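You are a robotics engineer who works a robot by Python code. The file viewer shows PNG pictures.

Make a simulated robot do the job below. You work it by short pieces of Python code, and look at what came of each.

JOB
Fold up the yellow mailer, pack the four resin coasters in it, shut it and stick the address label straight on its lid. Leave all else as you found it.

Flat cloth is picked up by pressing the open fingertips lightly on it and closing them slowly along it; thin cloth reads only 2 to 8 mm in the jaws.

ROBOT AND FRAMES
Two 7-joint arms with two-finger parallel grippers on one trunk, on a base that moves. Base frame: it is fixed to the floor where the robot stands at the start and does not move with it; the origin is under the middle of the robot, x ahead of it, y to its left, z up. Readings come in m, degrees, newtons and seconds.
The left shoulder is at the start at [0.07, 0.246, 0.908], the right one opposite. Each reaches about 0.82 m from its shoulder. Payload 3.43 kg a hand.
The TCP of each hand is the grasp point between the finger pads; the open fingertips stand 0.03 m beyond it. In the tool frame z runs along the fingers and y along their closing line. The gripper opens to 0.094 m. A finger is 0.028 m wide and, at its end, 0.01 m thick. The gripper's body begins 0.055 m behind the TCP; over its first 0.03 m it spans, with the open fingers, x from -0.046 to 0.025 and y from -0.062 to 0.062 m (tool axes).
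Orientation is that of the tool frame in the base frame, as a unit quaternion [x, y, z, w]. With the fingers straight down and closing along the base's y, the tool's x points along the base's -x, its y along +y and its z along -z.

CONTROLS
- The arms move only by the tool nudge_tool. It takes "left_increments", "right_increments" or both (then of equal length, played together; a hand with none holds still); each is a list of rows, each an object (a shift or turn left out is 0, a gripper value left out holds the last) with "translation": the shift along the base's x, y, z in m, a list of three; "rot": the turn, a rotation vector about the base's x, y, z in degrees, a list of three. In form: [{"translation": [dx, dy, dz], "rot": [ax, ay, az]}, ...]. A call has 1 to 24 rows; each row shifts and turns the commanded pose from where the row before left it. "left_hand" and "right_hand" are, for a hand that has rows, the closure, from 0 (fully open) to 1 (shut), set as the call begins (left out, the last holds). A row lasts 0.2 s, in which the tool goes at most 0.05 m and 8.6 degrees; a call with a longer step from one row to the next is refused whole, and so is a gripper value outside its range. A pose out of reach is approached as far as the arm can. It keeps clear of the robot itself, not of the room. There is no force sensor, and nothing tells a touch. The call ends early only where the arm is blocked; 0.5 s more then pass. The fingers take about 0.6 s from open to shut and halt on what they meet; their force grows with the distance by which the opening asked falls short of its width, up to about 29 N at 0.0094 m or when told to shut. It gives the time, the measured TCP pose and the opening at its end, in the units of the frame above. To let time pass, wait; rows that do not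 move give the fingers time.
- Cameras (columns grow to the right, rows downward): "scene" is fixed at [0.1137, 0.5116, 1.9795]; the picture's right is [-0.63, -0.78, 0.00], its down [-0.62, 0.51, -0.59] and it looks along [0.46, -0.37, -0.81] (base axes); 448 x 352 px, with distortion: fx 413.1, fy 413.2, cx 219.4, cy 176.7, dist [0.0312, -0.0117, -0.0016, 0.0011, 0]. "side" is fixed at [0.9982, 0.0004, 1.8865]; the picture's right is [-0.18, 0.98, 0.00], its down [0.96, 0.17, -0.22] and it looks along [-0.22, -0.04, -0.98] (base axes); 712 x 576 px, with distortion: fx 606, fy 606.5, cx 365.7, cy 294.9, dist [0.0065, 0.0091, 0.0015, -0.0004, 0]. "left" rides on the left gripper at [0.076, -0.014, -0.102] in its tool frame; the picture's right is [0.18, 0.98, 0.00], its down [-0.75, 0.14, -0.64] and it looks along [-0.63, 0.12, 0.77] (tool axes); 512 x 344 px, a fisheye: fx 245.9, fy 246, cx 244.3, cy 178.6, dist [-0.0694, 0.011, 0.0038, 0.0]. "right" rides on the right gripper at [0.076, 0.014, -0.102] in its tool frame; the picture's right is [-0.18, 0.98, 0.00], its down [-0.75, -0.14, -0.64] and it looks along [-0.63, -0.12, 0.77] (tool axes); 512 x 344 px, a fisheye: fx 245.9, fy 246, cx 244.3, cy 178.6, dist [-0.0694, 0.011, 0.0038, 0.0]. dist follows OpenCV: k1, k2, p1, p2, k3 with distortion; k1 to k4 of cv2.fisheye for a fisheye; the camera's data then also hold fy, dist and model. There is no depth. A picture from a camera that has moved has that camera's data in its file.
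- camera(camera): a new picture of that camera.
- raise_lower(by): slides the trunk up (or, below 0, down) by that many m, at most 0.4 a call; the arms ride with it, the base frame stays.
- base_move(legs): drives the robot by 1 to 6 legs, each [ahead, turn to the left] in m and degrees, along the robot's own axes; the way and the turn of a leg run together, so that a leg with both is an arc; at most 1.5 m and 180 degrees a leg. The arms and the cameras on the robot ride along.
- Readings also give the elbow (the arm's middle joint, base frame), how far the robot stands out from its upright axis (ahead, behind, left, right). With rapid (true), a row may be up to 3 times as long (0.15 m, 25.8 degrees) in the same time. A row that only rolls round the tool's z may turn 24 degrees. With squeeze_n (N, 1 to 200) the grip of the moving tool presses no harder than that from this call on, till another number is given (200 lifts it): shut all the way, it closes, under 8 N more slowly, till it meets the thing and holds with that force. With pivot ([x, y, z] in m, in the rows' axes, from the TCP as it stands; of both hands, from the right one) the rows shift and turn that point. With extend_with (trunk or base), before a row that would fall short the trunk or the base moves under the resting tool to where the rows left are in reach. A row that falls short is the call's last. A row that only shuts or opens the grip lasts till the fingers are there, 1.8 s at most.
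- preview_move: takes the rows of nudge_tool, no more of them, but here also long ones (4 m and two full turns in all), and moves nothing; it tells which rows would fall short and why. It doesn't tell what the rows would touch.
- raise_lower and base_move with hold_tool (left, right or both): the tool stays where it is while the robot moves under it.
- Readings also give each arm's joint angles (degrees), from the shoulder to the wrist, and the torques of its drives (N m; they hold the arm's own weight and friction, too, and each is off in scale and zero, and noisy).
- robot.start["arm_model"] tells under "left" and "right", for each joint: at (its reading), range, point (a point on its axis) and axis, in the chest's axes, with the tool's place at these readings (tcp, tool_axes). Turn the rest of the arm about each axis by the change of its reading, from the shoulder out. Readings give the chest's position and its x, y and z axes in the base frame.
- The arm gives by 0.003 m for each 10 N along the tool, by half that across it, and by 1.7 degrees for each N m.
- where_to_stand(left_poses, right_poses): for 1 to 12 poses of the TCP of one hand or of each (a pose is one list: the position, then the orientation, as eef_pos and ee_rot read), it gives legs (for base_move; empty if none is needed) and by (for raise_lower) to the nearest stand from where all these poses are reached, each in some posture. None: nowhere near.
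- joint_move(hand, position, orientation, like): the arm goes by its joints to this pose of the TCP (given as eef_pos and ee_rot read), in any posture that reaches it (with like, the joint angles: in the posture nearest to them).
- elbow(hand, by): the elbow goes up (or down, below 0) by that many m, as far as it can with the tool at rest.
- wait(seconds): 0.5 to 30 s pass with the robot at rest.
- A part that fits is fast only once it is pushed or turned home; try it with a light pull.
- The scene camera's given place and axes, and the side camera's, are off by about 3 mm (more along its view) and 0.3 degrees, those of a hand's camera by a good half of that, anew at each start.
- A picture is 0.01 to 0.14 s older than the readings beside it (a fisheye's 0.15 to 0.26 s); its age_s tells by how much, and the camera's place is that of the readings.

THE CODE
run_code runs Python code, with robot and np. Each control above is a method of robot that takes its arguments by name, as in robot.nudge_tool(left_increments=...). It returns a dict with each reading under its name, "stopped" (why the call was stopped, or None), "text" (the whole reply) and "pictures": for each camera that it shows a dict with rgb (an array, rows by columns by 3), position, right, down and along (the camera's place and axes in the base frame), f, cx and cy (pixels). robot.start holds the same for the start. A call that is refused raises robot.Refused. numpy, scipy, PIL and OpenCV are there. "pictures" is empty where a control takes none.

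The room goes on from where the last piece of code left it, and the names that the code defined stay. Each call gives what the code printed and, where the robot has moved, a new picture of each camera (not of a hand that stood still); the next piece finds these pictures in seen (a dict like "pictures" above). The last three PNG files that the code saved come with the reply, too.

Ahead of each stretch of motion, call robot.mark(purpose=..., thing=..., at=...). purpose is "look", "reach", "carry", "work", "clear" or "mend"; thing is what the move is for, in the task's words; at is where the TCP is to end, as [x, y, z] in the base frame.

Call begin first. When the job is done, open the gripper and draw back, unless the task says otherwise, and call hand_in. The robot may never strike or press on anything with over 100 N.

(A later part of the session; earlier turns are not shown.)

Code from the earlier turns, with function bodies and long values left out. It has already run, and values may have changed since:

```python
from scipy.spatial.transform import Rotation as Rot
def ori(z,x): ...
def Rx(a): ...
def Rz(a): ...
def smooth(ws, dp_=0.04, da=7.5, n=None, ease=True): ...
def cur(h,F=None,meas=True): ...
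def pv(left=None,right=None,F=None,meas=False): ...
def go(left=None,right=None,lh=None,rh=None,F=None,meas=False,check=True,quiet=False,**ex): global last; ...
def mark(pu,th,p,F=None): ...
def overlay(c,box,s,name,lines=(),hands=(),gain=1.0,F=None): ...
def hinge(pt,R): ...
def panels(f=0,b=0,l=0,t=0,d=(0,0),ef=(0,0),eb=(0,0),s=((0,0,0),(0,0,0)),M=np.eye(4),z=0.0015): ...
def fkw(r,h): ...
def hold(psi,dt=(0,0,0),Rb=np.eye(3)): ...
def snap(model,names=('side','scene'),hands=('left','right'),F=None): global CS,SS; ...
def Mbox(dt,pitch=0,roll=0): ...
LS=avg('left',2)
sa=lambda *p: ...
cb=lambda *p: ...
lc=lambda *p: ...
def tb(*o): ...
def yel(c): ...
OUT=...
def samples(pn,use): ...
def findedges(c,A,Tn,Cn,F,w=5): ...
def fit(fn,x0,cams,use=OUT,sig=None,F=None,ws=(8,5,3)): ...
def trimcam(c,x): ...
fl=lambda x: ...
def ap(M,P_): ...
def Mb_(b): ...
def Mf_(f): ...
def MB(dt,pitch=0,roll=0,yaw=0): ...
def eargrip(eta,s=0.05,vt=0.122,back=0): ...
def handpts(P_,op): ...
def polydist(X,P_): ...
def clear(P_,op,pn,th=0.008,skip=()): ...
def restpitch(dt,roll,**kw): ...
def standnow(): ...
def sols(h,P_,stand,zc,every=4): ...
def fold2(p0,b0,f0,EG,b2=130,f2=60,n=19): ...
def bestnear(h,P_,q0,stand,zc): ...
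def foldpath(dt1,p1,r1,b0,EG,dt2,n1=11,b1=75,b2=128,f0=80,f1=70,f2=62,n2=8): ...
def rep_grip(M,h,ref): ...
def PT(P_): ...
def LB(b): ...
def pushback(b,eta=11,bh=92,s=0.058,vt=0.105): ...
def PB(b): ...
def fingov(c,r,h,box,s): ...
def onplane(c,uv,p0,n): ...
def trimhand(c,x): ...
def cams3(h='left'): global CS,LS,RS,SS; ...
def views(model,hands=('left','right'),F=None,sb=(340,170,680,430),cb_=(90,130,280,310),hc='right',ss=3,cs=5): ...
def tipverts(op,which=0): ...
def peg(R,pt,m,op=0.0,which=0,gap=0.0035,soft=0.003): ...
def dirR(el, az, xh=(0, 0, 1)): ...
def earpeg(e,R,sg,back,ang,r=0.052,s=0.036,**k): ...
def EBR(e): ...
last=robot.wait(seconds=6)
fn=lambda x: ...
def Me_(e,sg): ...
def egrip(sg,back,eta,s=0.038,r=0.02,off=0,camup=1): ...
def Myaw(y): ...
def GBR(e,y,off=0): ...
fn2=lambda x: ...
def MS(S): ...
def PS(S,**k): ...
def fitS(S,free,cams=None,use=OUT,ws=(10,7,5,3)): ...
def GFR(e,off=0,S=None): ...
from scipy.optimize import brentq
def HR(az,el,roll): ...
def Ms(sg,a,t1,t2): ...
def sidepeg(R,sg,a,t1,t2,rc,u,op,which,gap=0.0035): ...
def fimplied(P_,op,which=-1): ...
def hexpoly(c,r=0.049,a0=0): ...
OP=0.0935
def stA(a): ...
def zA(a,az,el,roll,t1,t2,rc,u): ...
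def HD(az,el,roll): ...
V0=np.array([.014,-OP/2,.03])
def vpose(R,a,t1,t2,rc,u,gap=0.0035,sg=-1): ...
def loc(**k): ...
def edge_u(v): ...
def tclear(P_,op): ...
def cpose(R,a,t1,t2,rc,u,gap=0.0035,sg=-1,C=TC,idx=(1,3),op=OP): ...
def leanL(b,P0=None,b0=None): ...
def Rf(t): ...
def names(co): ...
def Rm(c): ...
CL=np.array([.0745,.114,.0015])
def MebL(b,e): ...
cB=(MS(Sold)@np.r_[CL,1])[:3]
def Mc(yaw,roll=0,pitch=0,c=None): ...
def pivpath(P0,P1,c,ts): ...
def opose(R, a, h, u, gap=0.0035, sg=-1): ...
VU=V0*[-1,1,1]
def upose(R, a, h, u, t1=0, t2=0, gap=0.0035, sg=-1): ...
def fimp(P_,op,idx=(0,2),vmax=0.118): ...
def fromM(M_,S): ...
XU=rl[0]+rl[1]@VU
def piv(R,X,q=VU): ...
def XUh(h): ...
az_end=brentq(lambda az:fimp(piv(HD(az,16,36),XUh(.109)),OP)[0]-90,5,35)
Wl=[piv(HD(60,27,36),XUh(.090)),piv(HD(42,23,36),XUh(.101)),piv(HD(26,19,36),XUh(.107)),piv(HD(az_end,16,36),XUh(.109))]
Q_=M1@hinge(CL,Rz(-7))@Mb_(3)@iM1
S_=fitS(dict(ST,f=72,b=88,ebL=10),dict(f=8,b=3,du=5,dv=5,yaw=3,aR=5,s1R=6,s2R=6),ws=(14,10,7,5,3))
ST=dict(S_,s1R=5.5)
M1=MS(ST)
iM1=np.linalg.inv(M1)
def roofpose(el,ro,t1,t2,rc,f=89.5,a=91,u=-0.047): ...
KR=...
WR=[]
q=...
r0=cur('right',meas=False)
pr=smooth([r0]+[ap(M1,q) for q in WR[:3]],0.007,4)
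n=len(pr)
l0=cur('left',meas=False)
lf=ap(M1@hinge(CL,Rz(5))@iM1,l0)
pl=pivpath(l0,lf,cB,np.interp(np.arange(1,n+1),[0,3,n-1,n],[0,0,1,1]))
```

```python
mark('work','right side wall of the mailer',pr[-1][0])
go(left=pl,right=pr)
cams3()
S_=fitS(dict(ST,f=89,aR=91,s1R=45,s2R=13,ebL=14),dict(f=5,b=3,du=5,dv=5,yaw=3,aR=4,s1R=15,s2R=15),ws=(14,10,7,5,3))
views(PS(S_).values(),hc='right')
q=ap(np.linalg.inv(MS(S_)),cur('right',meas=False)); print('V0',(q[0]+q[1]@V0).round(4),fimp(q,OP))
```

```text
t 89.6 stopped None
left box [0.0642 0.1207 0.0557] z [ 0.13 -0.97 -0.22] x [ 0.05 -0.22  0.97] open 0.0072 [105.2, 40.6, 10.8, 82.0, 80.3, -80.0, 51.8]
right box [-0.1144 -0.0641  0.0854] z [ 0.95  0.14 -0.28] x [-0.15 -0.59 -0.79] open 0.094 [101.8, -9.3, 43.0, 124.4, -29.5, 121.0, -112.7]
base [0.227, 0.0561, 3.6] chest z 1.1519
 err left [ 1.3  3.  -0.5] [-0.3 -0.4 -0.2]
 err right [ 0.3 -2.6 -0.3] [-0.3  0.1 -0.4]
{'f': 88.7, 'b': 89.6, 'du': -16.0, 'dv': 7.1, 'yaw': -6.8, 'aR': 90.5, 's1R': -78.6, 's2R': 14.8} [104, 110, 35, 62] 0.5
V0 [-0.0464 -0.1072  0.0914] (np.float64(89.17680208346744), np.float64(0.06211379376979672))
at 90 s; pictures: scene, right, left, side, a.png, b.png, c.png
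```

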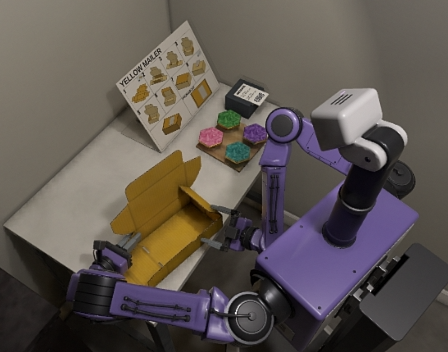

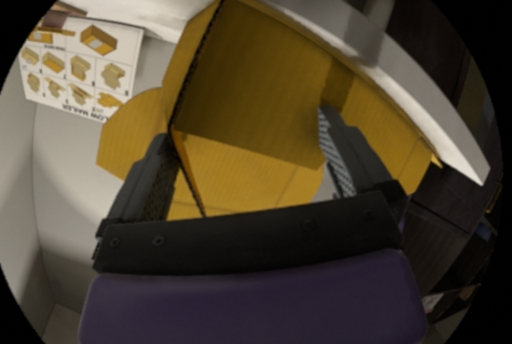

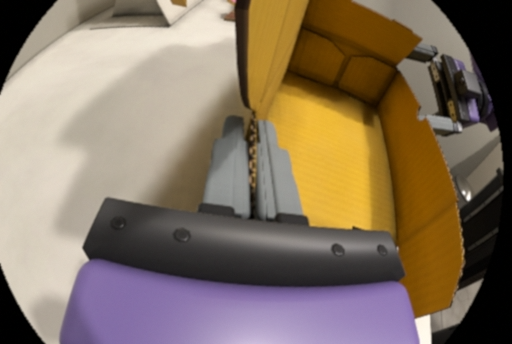

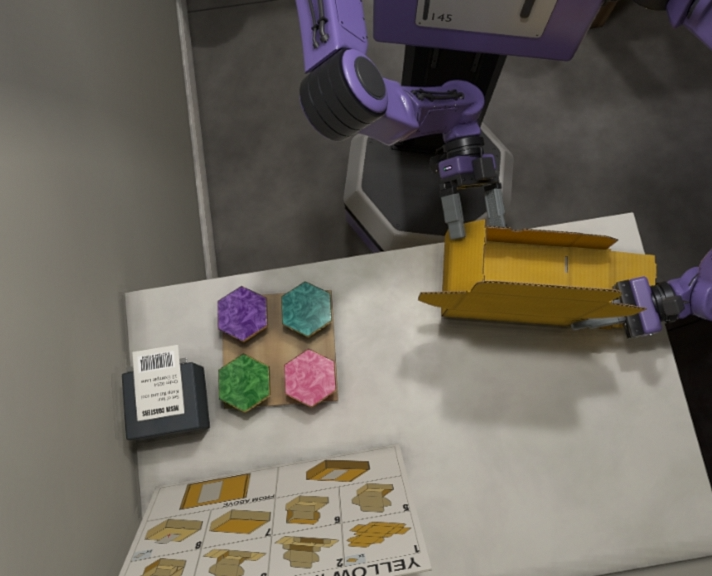

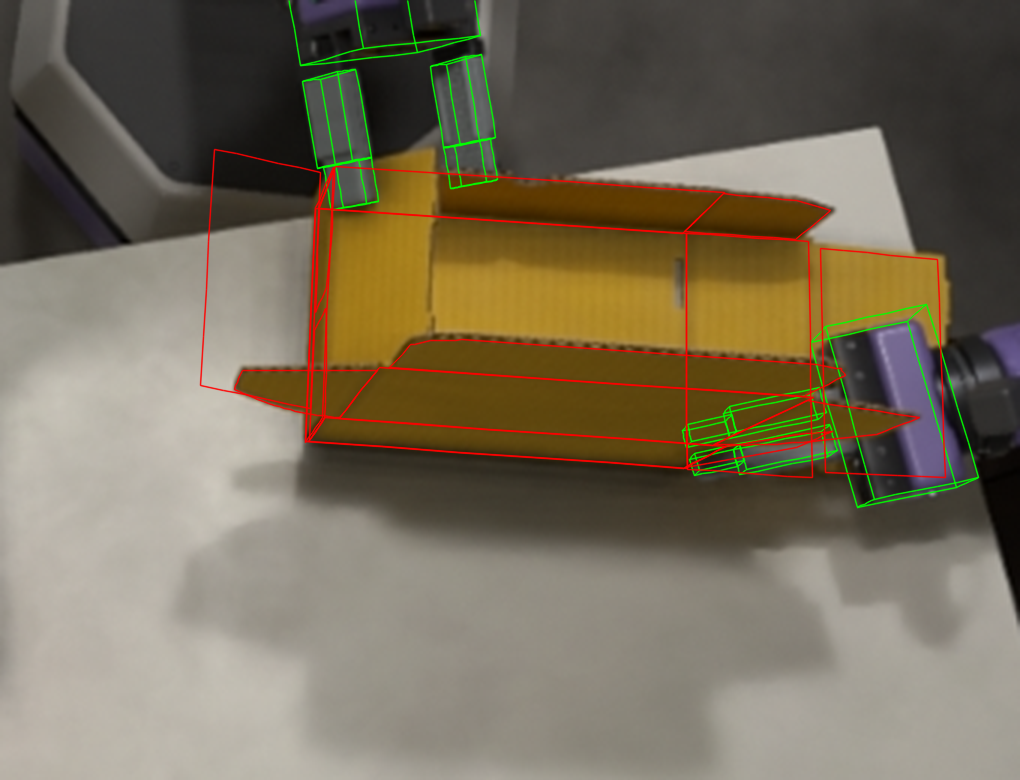

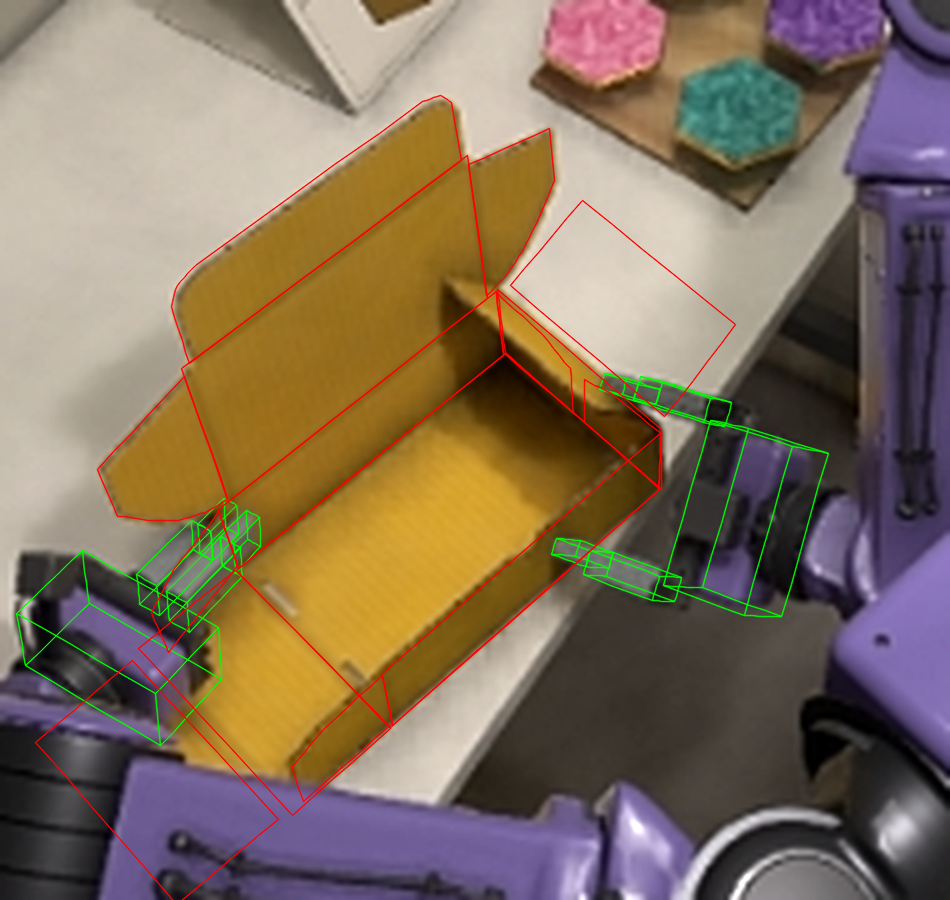

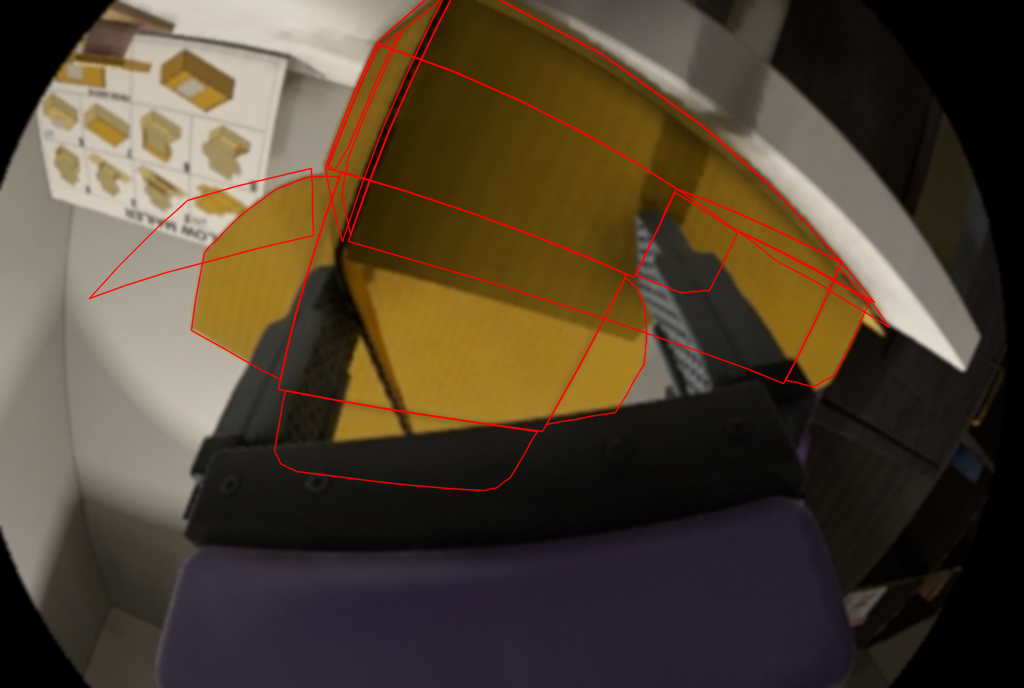

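```python
print([l_ for l_ in last['text'].split('\n') if 'torque' in l_])
print(OUT)
S2=dict(S_,s1R=40,s2R=12)
overlay(RS,(90,60,290,240),5,'a.png',[PS(S2)[k] for k in('soR','siR','front')],gain=2.0)
overlay(LS,(250,0,450,160),5,'b.png',[PS(S2)[k] for k in('soR','siR','front','efR','ebR')],gain=1.6)
overlay(SS,(410,200,530,330),7,'c.png',[PS(S2)[k] for k in('soR','siR','front')],gain=1.2)
```

```text
['left_joint torques: [14.21, -1.45, 3.82, 1.41, 0.14, -1.22, 0.23]', 'right_joint torques: [10.68, -0.79, 6.2, -1.93, -1.84, -1.48, 0.03]']
{'front': [1], 'efL': [1, 2, 3], 'efR': [1, 2, 3], 'ebL': [1, 2, 3], 'ebR': [1, 2, 3], 'dL': [0, 1, 2, 3, 4, 5], 'dR': [0, 1, 2, 3, 4, 5], 'tuck': [0, 1, 2, 3, 4, 5, 6], 'siL': [0, 1, 2], 'siR': [0, 1, 2], 'soL': [0, 2], 'soR': [0, 2]}
at 90 s; pictures: a.png, b.png, c.png
```

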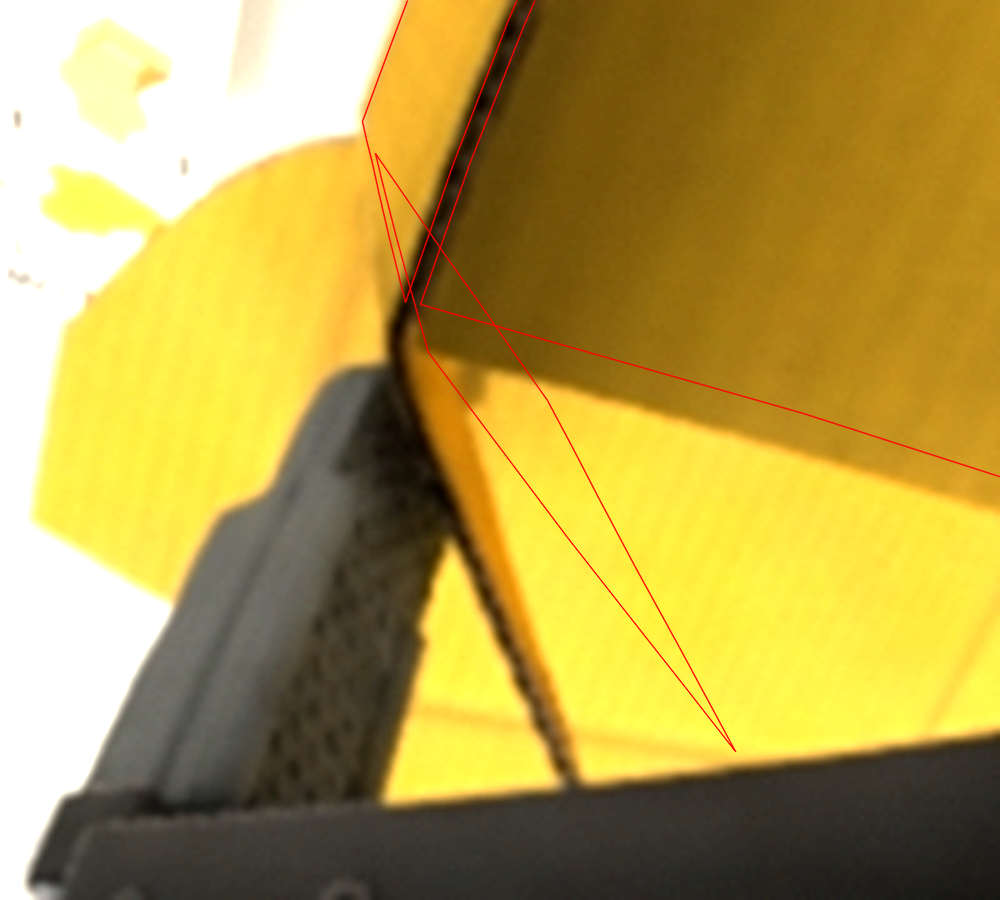

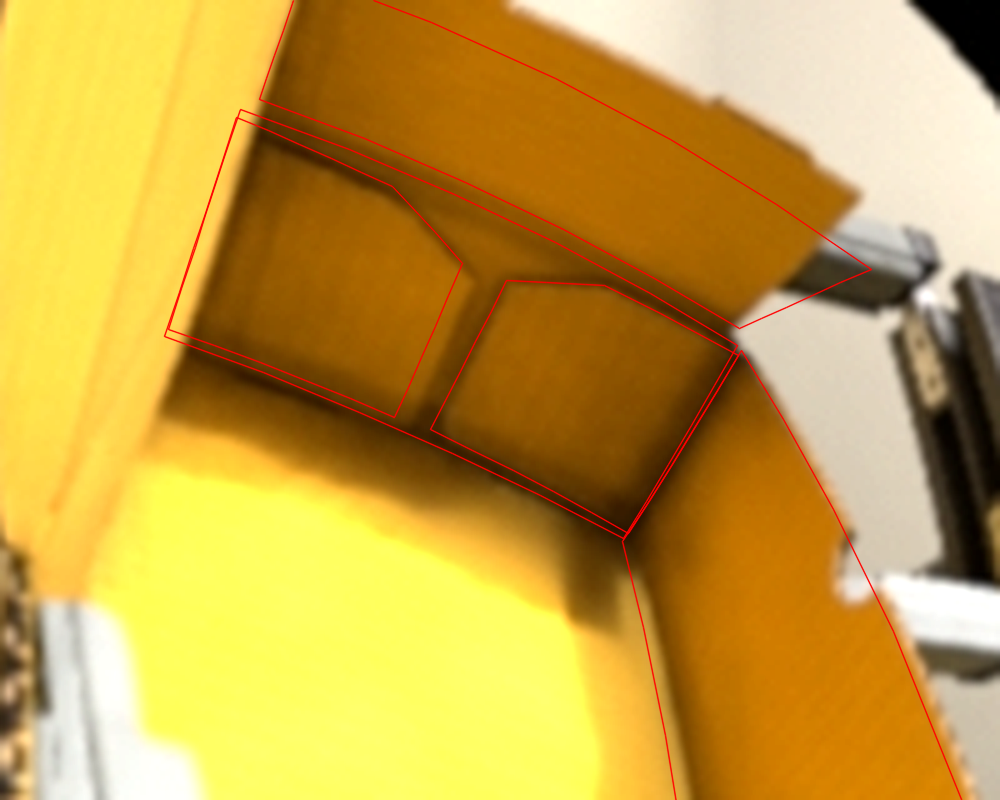

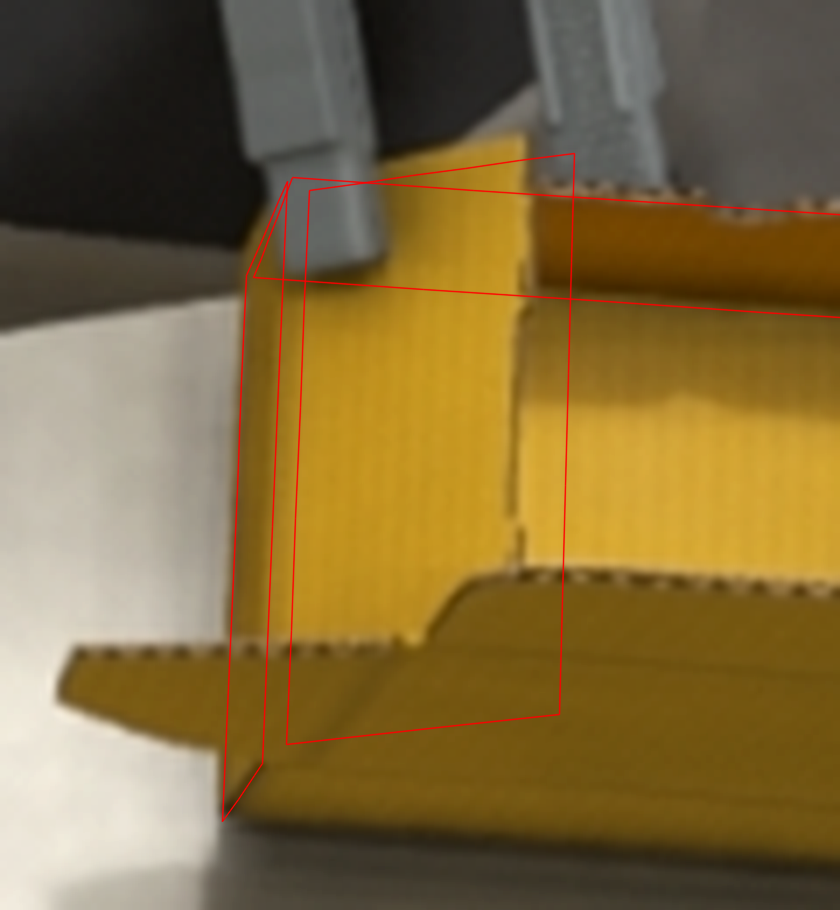

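```python
S2=fitS(dict(S_,s1R=40,s2R=2),dict(f=3,b=3,du=4,dv=4,dz=3,roll=2,pitch=2,yaw=2,aR=3,s1R=5,s2R=3),ws=(6,5,3))
S3=fitS(dict(S_,s1R=40,s2R=2),dict(f=3,b=3,du=4,dv=4,dz=3,roll=2,pitch=2,yaw=2,aR=3,s1R=5,s2R=3),cams=[SS,CS,LS],ws=(6,5,3))
print(PS(S2)['bot'].round(4)); 
overlay(RS,(90,0,490,240),2.5,'a.png',[PS(S2)[k] for k in('soR','siR','front','efL')],gain=1.6)
overlay(LS,(250,0,450,160),5,'b.png',[PS(S2)[k] for k in('soR','siR','front','efR','ebR')],gain=1.6)
overlay(CS,(160,170,240,250),10,'c.png',[PS(S2)[k] for k in('soR','siR','front','efR','ebR')],gain=1.5)
q=ap(np.linalg.inv(MS(S2)),cur('right',meas=True)); print('V0',(q[0]+q[1]@V0).round(4),fimp(q,OP))
```

```text
{'f': 88.7, 'b': 90.9, 'du': -16.5, 'dv': 7.5, 'dz': 1.7, 'roll': 0.1, 'pitch': 1.4, 'yaw': -6.8, 'aR': 90.4, 's1R': 38.0, 's2R': 2.0} [106, 114, 52, 61] 0.47
{'f': 88.1, 'b': 91.6, 'du': -16.4, 'dv': 7.1, 'dz': 1.4, 'roll': 0.3, 'pitch': 2.0, 'yaw': -6.7, 'aR': 90.4, 's1R': 37.6, 's2R': 1.2} [97, 113, 53] 0.35
[[-0.1048 -0.1077  0.0029]
 [ 0.0431 -0.1253 -0.0007]
 [ 0.0706  0.105  -0.0002]
 [-0.0773  0.1227  0.0035]
 [-0.1048 -0.1077  0.0029]]
V0 [-0.0476 -0.1101  0.0905] (np.float64(89.24205239250185), np.float64(0.05976836955732991))
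at 90 s; pictures: a.png, b.png, c.png
```

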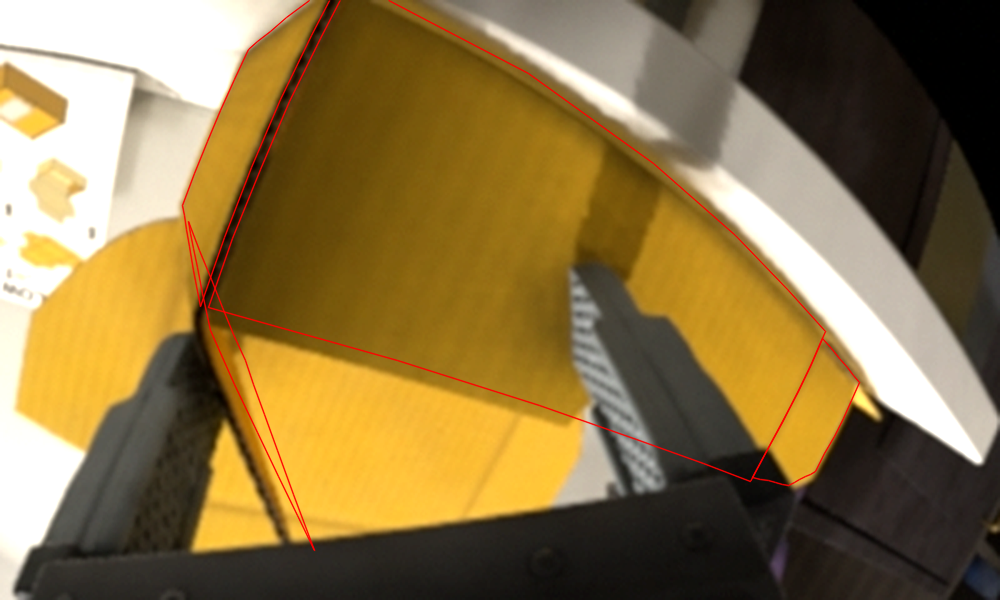

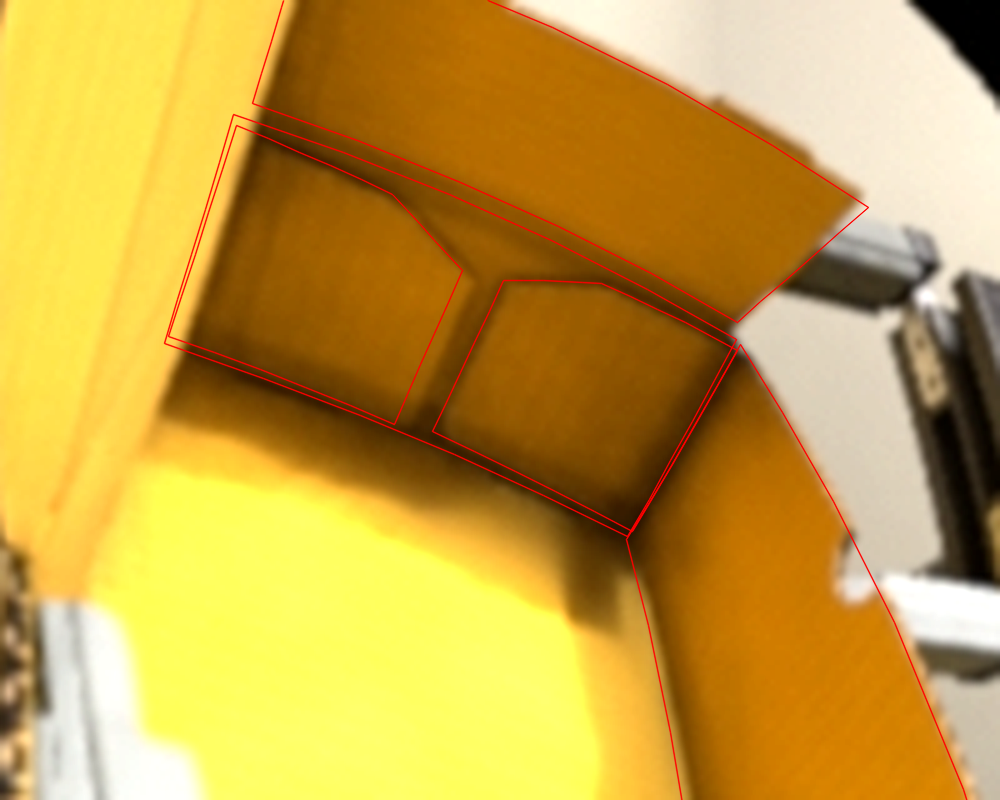

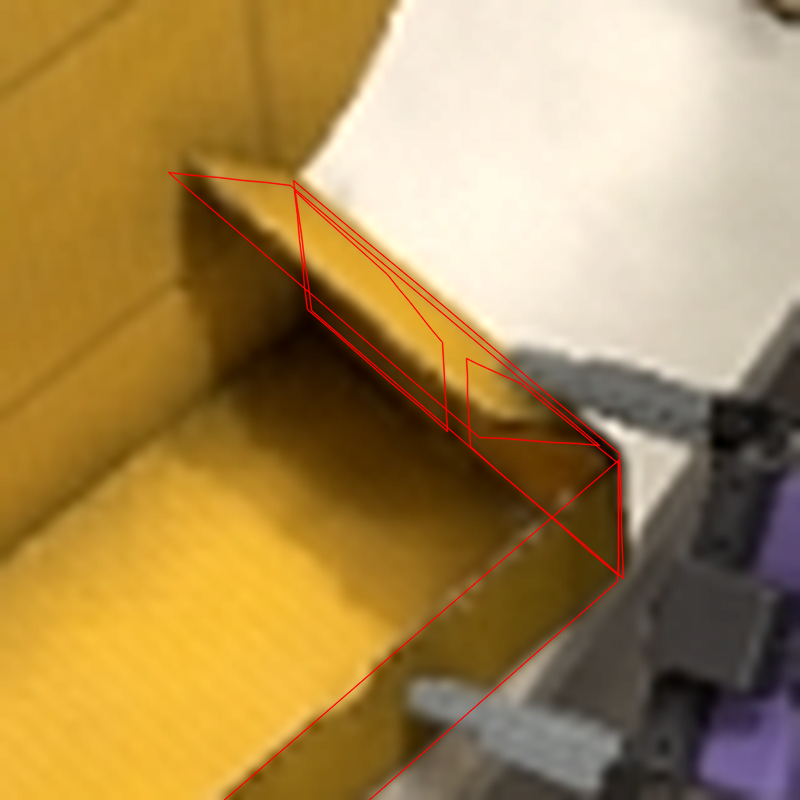

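```python
def vp(el,ro,V,f=89.0):
    az=brentq(lambda az:fimp(piv(HD(az,el,ro),V,V0),OP)[0]-f,3,30,xtol=0.05); return piv(HD(az,el,ro),V,V0)
r0=cur('right',meas=False); l0=cur('left',meas=False)
Wq=[vp(16,31,[-0.0475,-0.0975,0.0885]),vp(16,28,[-0.0478,-0.0972,0.0845])]
pr=smooth([r0]+[ap(M1,q) for q in Wq],0.003,2,n=5)
lf=ap(M1@hinge(CL,Rz(-5))@Mb_(-1.5)@iM1,l0); pl=pivpath(l0,lf,cB,[0,0.2,0.5,0.8,1])
mark('work','right side wall of the mailer',pr[-1][0])
go(left=pl,right=pr)
print([l_ for l_ in last['text'].split('\n') if 'torque' in l_])
cams3()
U2=dict(OUT); U2.pop('siR')
S2=fitS(dict(ST,f=89,b=88,aR=91,s1R=78,s2R=5,dv=4,ebL=9),dict(f=3,b=3,du=4,dv=4,yaw=2,aR=3),use=U2,ws=(8,6,5,3))
views(PS(S2).values(),hc='right')
overlay(RS,(90,0,490,240),2.5,'c.png',[PS(S2)[k] for k in('soR','siR','front','efL')],gain=1.6)
q=ap(np.linalg.inv(MS(S2)),cur('right',meas=True)); print('V0',(q[0]+q[1]@V0).round(4),fimp(q,OP))
```

```text
t 91.1 stopped None
left box [0.0689 0.1208 0.0568] z [ 0.05 -0.97 -0.23] x [ 0.04 -0.22  0.97] open 0.0066 [102.9, 38.9, 12.0, 76.6, 78.0, -85.2, 58.1]
right box [-0.1164 -0.0576  0.0843] z [ 0.95  0.15 -0.27] x [-0.16 -0.51 -0.84] open 0.094 [100.0, -8.8, 43.4, 123.5, -31.4, 121.1, -109.0]
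base [0.2269, 0.0561, 3.6] chest z 1.1516
 err left [3.  3.  0.4] [-0.5 -1.   0.1]
 err right [-1.7 -1.3  0.7] [-0.8 -0.3 -0.6]
['left_joint torques: [14.66, -2.5, 3.09, 1.67, -0.04, -1.05, 0.41]', 'right_joint torques: [10.96, 0.58, 5.63, -1.23, -1.48, -1.67, 0.35]']
{'f': 89.3, 'b': 89.4, 'du': -15.6, 'dv': 8.0, 'yaw': -7.2, 'aR': 90.6} [93, 109, 22, 59] 0.43
V0 [-0.0488 -0.1054  0.086 ] (np.float64(87.61696261564815), np.float64(0.06502352140543503))
at 91 s; pictures: scene, right, left, side, a.png, b.png, c.png
```

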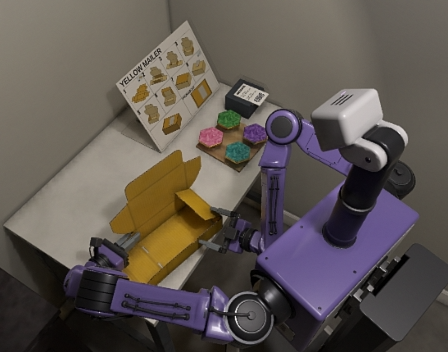

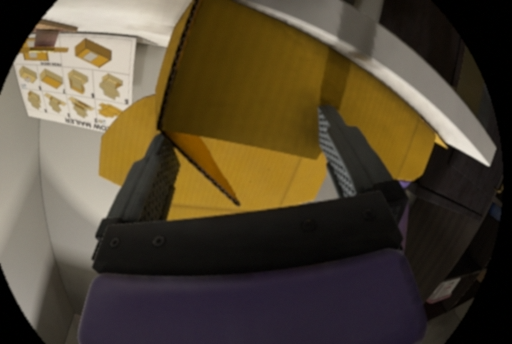

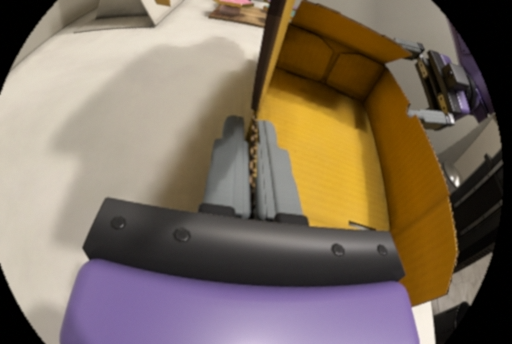

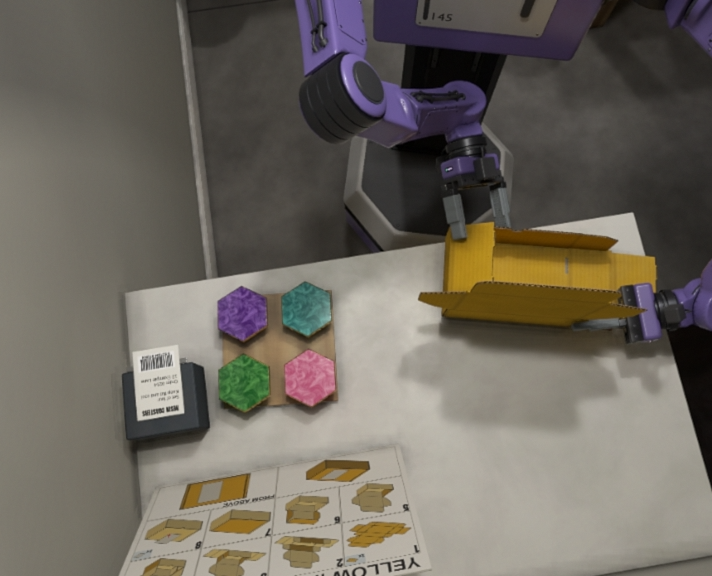

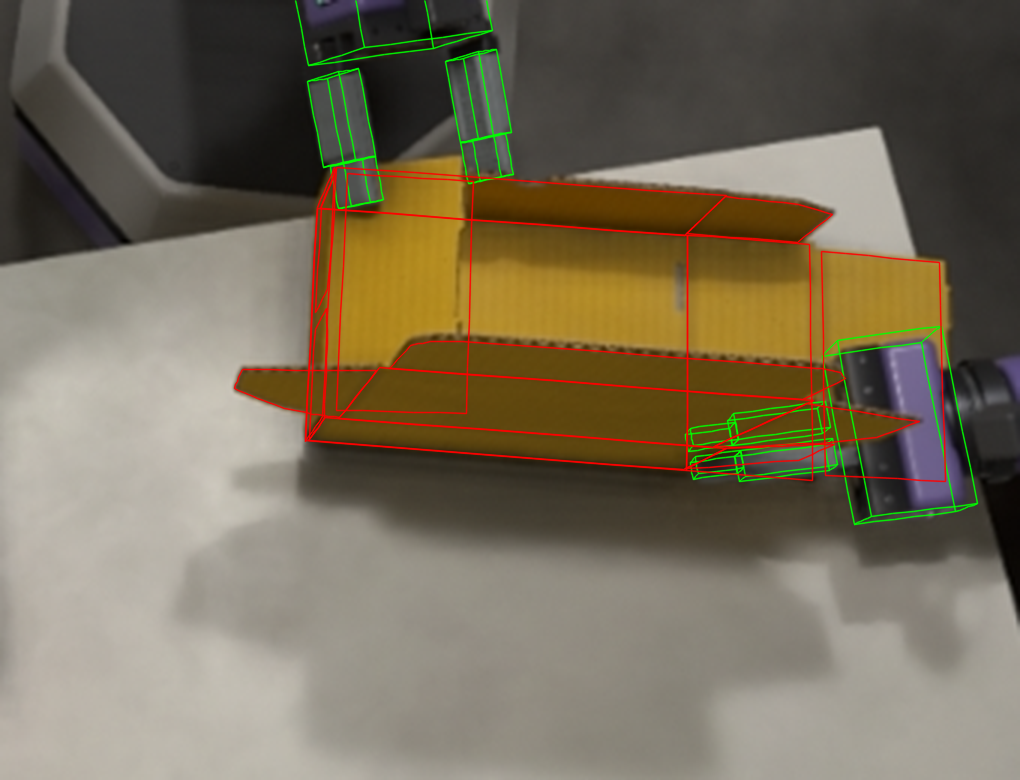

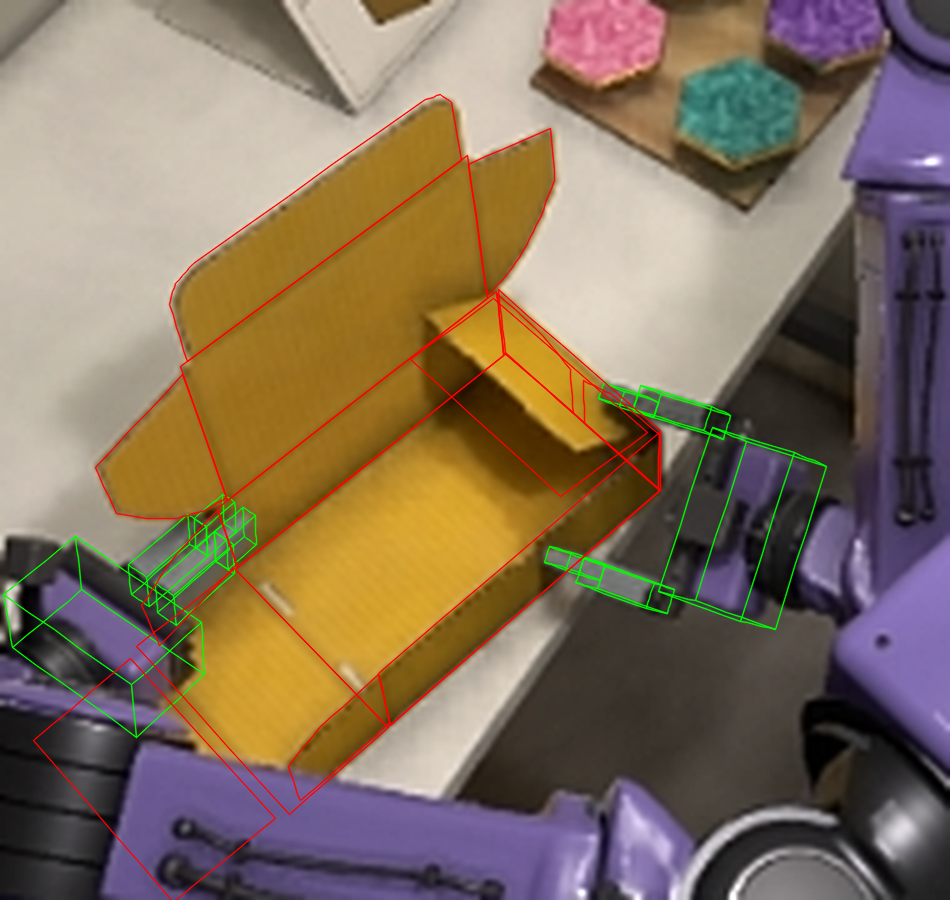

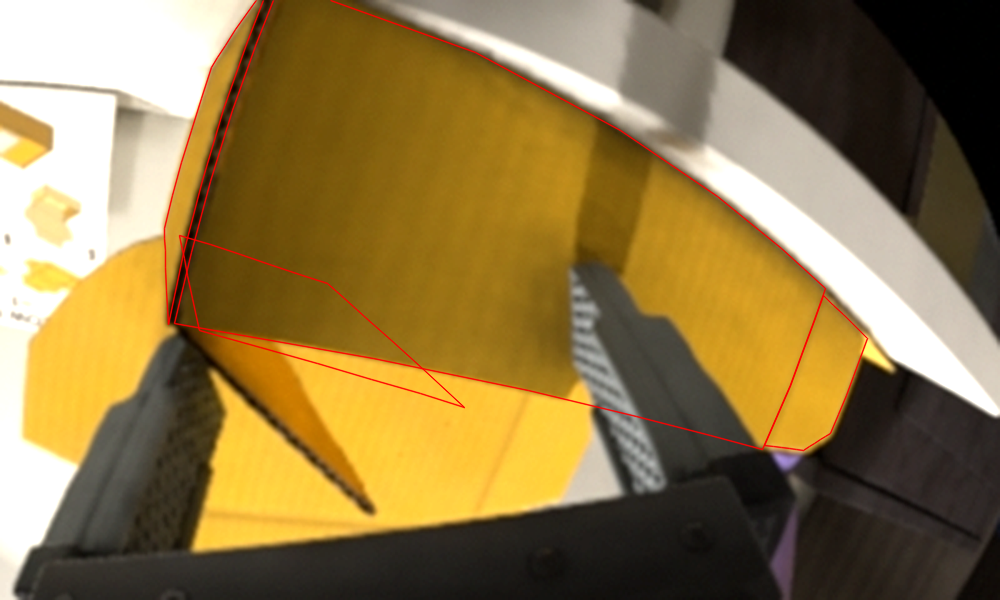

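```python
ST=dict(S2,s1R=56,s2R=2); M1=MS(ST); iM1=np.linalg.inv(M1)
r0=cur('right',meas=False); d_=M1[:3,:3]@np.array([0,-0.0012,-0.0058])
pr=[(r0[0]+d_*t_,r0[1]) for t_ in(0.4,0.8,1)]
go(right=pr)
print([l_ for l_ in last['text'].split('\n') if 'torque' in l_]); print('left err',((cur('left')[0]-cur('left',meas=False)[0])*1000).round(1))
cams3()
S2=fitS(dict(ST,s1R=80,s2R=3),dict(f=3,b=3,du=4,dv=4,yaw=2,aR=3),use=U2,ws=(8,6,5,3))
views(PS(S2).values(),hc='right')
overlay(RS,(90,0,490,240),2.5,'c.png',[PS(S2)[k] for k in('soR','siR','front','efL')],gain=1.6)
q=ap(np.linalg.inv(MS(S2)),cur('right',meas=True)); print('V0',(q[0]+q[1]@V0).round(4),fimp(q,OP))
```

```text
t 92.2 stopped None
left box [0.0671 0.1207 0.0561] z [ 0.05 -0.97 -0.23] x [ 0.05 -0.22  0.97] open 0.0066 [103.0, 38.8, 12.0, 76.7, 77.9, -85.1, 58.3]
right box [-0.1149 -0.0579  0.0792] z [ 0.95  0.16 -0.27] x [-0.15 -0.51 -0.85] open 0.094 [99.5, -9.1, 42.4, 122.8, -32.3, 120.6, -108.2]
base [0.227, 0.0561, 3.6] chest z 1.1516
 err right [ 0.  -0.4  1.4] [-0.6 -0.7 -0.1]
['left_joint torques: [15.35, -1.89, 3.02, 1.27, 0.07, -0.91, 0.3]', 'right_joint torques: [8.75, 1.3, 2.63, -1.18, -0.41, -0.9, 0.34]']
left err [ 1.1  3.  -0.3]
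{'f': 90.1, 'b': 88.9, 'du': -16.2, 'dv': 5.8, 'yaw': -6.5, 'aR': 91.2} [88, 104, 39, 62] 0.49
V0 [-0.0477 -0.1031  0.0811] (np.float64(88.82428513032481), np.float64(0.06005671979222764))
at 92 s; pictures: scene, right, side, a.png, b.png, c.png
```

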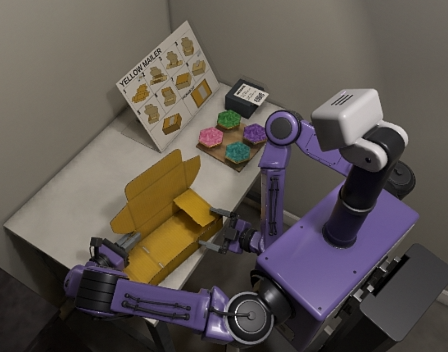

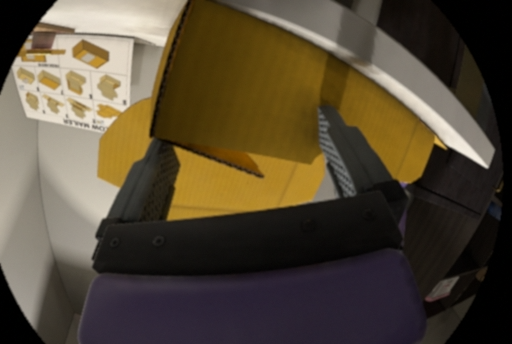

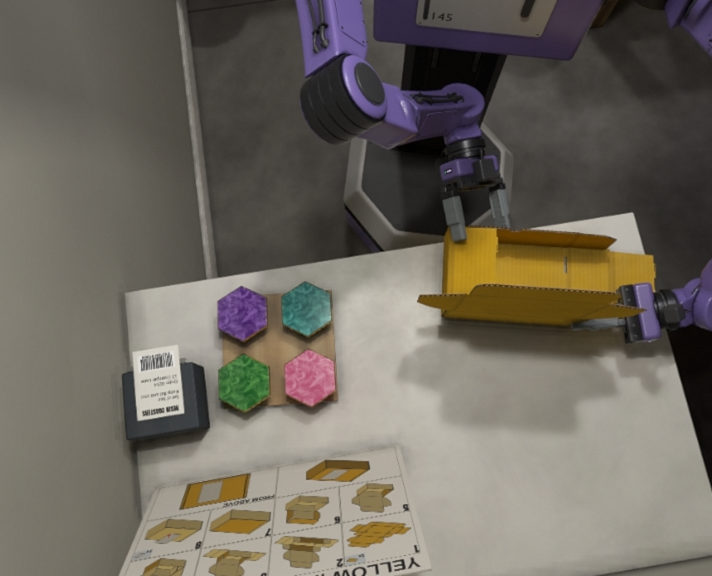

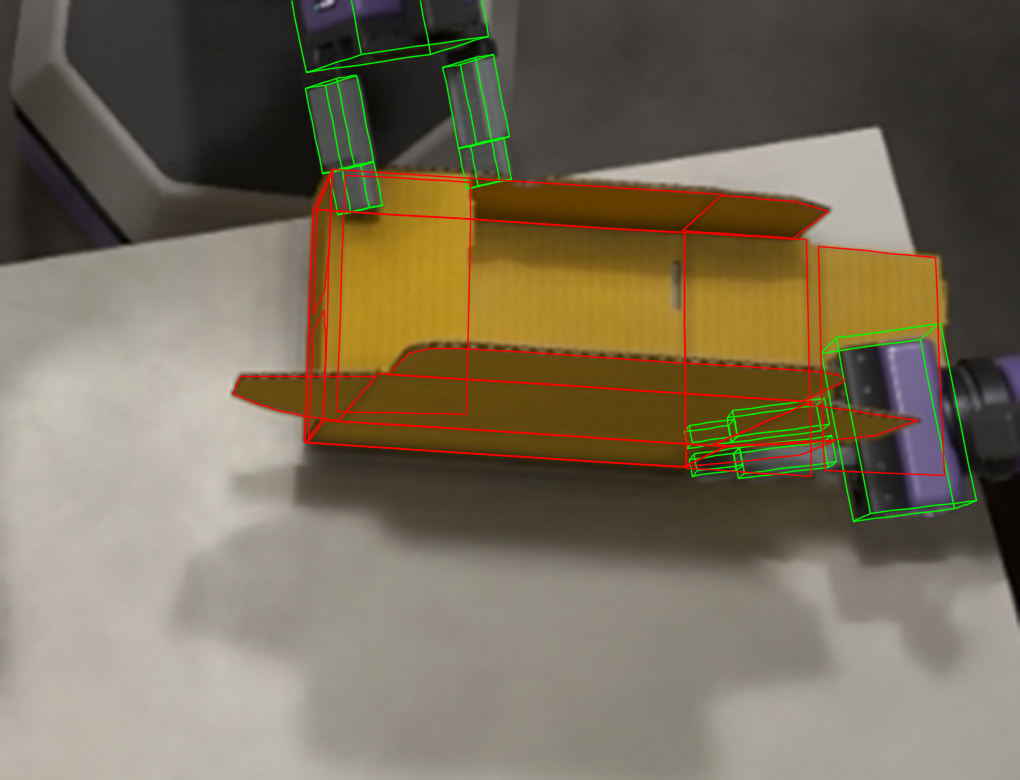

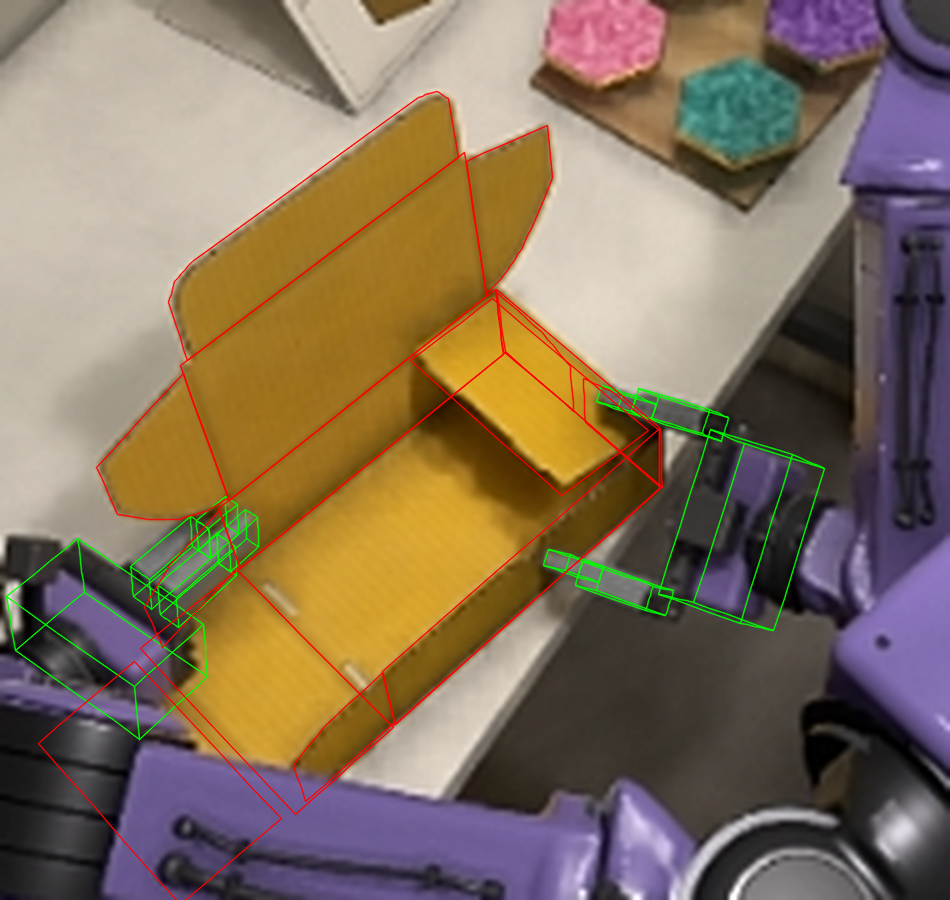

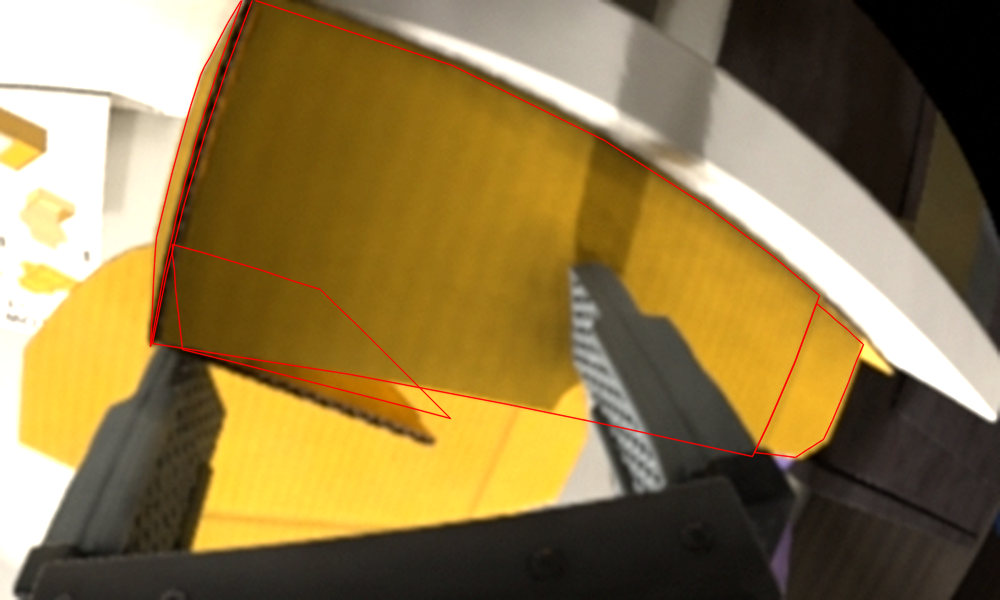

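```python
from scipy.spatial import cKDTree
ST=dict(S2,s1R=76,s2R=2); M1=MS(ST); iM1=np.linalg.inv(M1)
def boxdist(X,lo,hi): return np.linalg.norm(np.maximum(0,np.maximum(np.array(lo)-X,X-np.array(hi))),axis=1)
def armpts(P_):
    g_=np.array([[0.05*np.cos(t),0.05*np.sin(t),z_] for t in np.linspace(0,6.28,13) for z_ in(-.16,-.19,-.22,-.245)]); return g_@P_[1].T+P_[0]
def chk(P_,op,Ss,other=None,oop=OP,th=0.012,skip=()):
    o=set()
    for S in Ss: o|=set(clear(P_,op,PS(S),th=th,skip=skip))
    X=np.vstack(handpts(P_,op)+[armpts(P_)]); d=boxdist(X,[0.04,0.39,-1],[0.6,1,0.105]).min()
    o=sorted(o)
    if d<0.03: o.append('cab %.0f'%(d*1000))
    if other is not None:
        d=cKDTree(np.vstack(handpts(other,oop)+[armpts(other)])).query(X)[0].min()
        if d<0.03: o.append('other %.0f'%(d*1000))
    return o
DOWN=ori([0,0,-1],[-1,0,0])
def strad(op,tilt,vo,zo,u=0.016,sg=-1):
    # outer finger's pad edge at (vo,zo); top of the hand leans outward by tilt
    R=Rx(-sg*tilt)@DOWN; return np.array([u,vo,zo])-R@np.array([0,sg*op/2,.03]),R
OS=0.038
l0=cur('left',meas=False); ll=ap(iM1,l0); print(ll[0].round(3),ll[1].round(2))
def Lor(p,y): return Rz(y)@Rx(-(p-13))@ll[1]
print(Lor(45,0)[:,2].round(2),strad(OS,20,-0.1235,0.08)[1][:,2].round(2))
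rB=cur('right',meas=False)
```

```text
[0.069 0.129 0.056] [[ 0.08 -0.98  0.16]
 [-0.22 -0.17 -0.96]
 [ 0.97  0.05 -0.23]]
[ 0.16 -0.94  0.31] [ 0.    0.34 -0.94]
at 92 s; pictures: none, as the robot has not moved
```

```python
def Lor(p,y): return Rz(y)@Rx(p-13)@ll[1]
def slerp(Ra,Rb,t): return Rot.from_rotvec(Rot.from_matrix(Rb@Ra.T).as_rotvec()*t).as_matrix()@Ra
tq=strad(OS,20,-0.1245,0.078); print(tq[0].round(4),(tq[0]+tq[1]@[0,OS/2,.03]).round(4))
Ra=Lor(46,-6)
wayl=[ll,(np.array([0.070,0.175,0.066]),Lor(27,-3)),(np.array([0.062,0.212,0.082]),Ra),(np.array([0.018,0.195,0.115]),slerp(Ra,tq[1],0.22)),(np.array([-0.002,0.06,0.15]),slerp(Ra,tq[1],0.62)),(tq[0]+[-0.002,0.0,0.045],tq[1]),tq]
pl=smooth([ap(M1,w_) for w_ in wayl],0.035,7.5); print(len(pl))
Ss=[dict(ST,b=81,l=-2,ebL=3),dict(ST,b=89,l=-1,ebL=8)]
for i,P_ in enumerate(pl): print(i,ap(iM1,P_)[0].round(3),chk(P_,OS,Ss,rB,th=0.008))
print(pv(left=pl))
```

```text
[ 0.016  -0.1169  0.1127] [ 0.016  -0.0888  0.091 ]
22
0 [0.07  0.147 0.06 ] ['fin-/ebL 2', 'tip-/ebL 5', 'cab 6']
1 [0.07  0.17  0.064] ['fin-/ebL 6', 'tip-/ebL 6', 'cab 15']
2 [0.068 0.188 0.07 ] ['fin-/ebL 8', 'tip-/ebL 6']
3 [0.065 0.204 0.075] ['tip-/ebL 5']
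4 [0.062 0.212 0.082] []
5 [0.051 0.209 0.093] []
6 [0.035 0.204 0.103] []
7 [0.021 0.197 0.112] []
8 [0.013 0.189 0.12 ] []
9 [0.007 0.173 0.127] []
10 [0.002 0.152 0.134] []
11 [-0.001  0.127  0.14 ] []
12 [-0.003  0.099  0.145] []
13 [-0.003  0.071  0.149] ['wrist/tuck -1']
14 [-0.001  0.043  0.151] ['wrist/tuck 1']
15 [0.002 0.014 0.153] ['wrist/tuck 3']
16 [ 0.004 -0.016  0.154] ['wrist/tuck 7']
17 [ 0.007 -0.047  0.155] []
18 [ 0.01  -0.079  0.157] []
19 [ 0.013 -0.112  0.158] []
20 [ 0.015 -0.117  0.129] []
21 [ 0.016 -0.117  0.113] ['tip+/siR 7']
every row is in reach
at 92 s; pictures: scene, side
```

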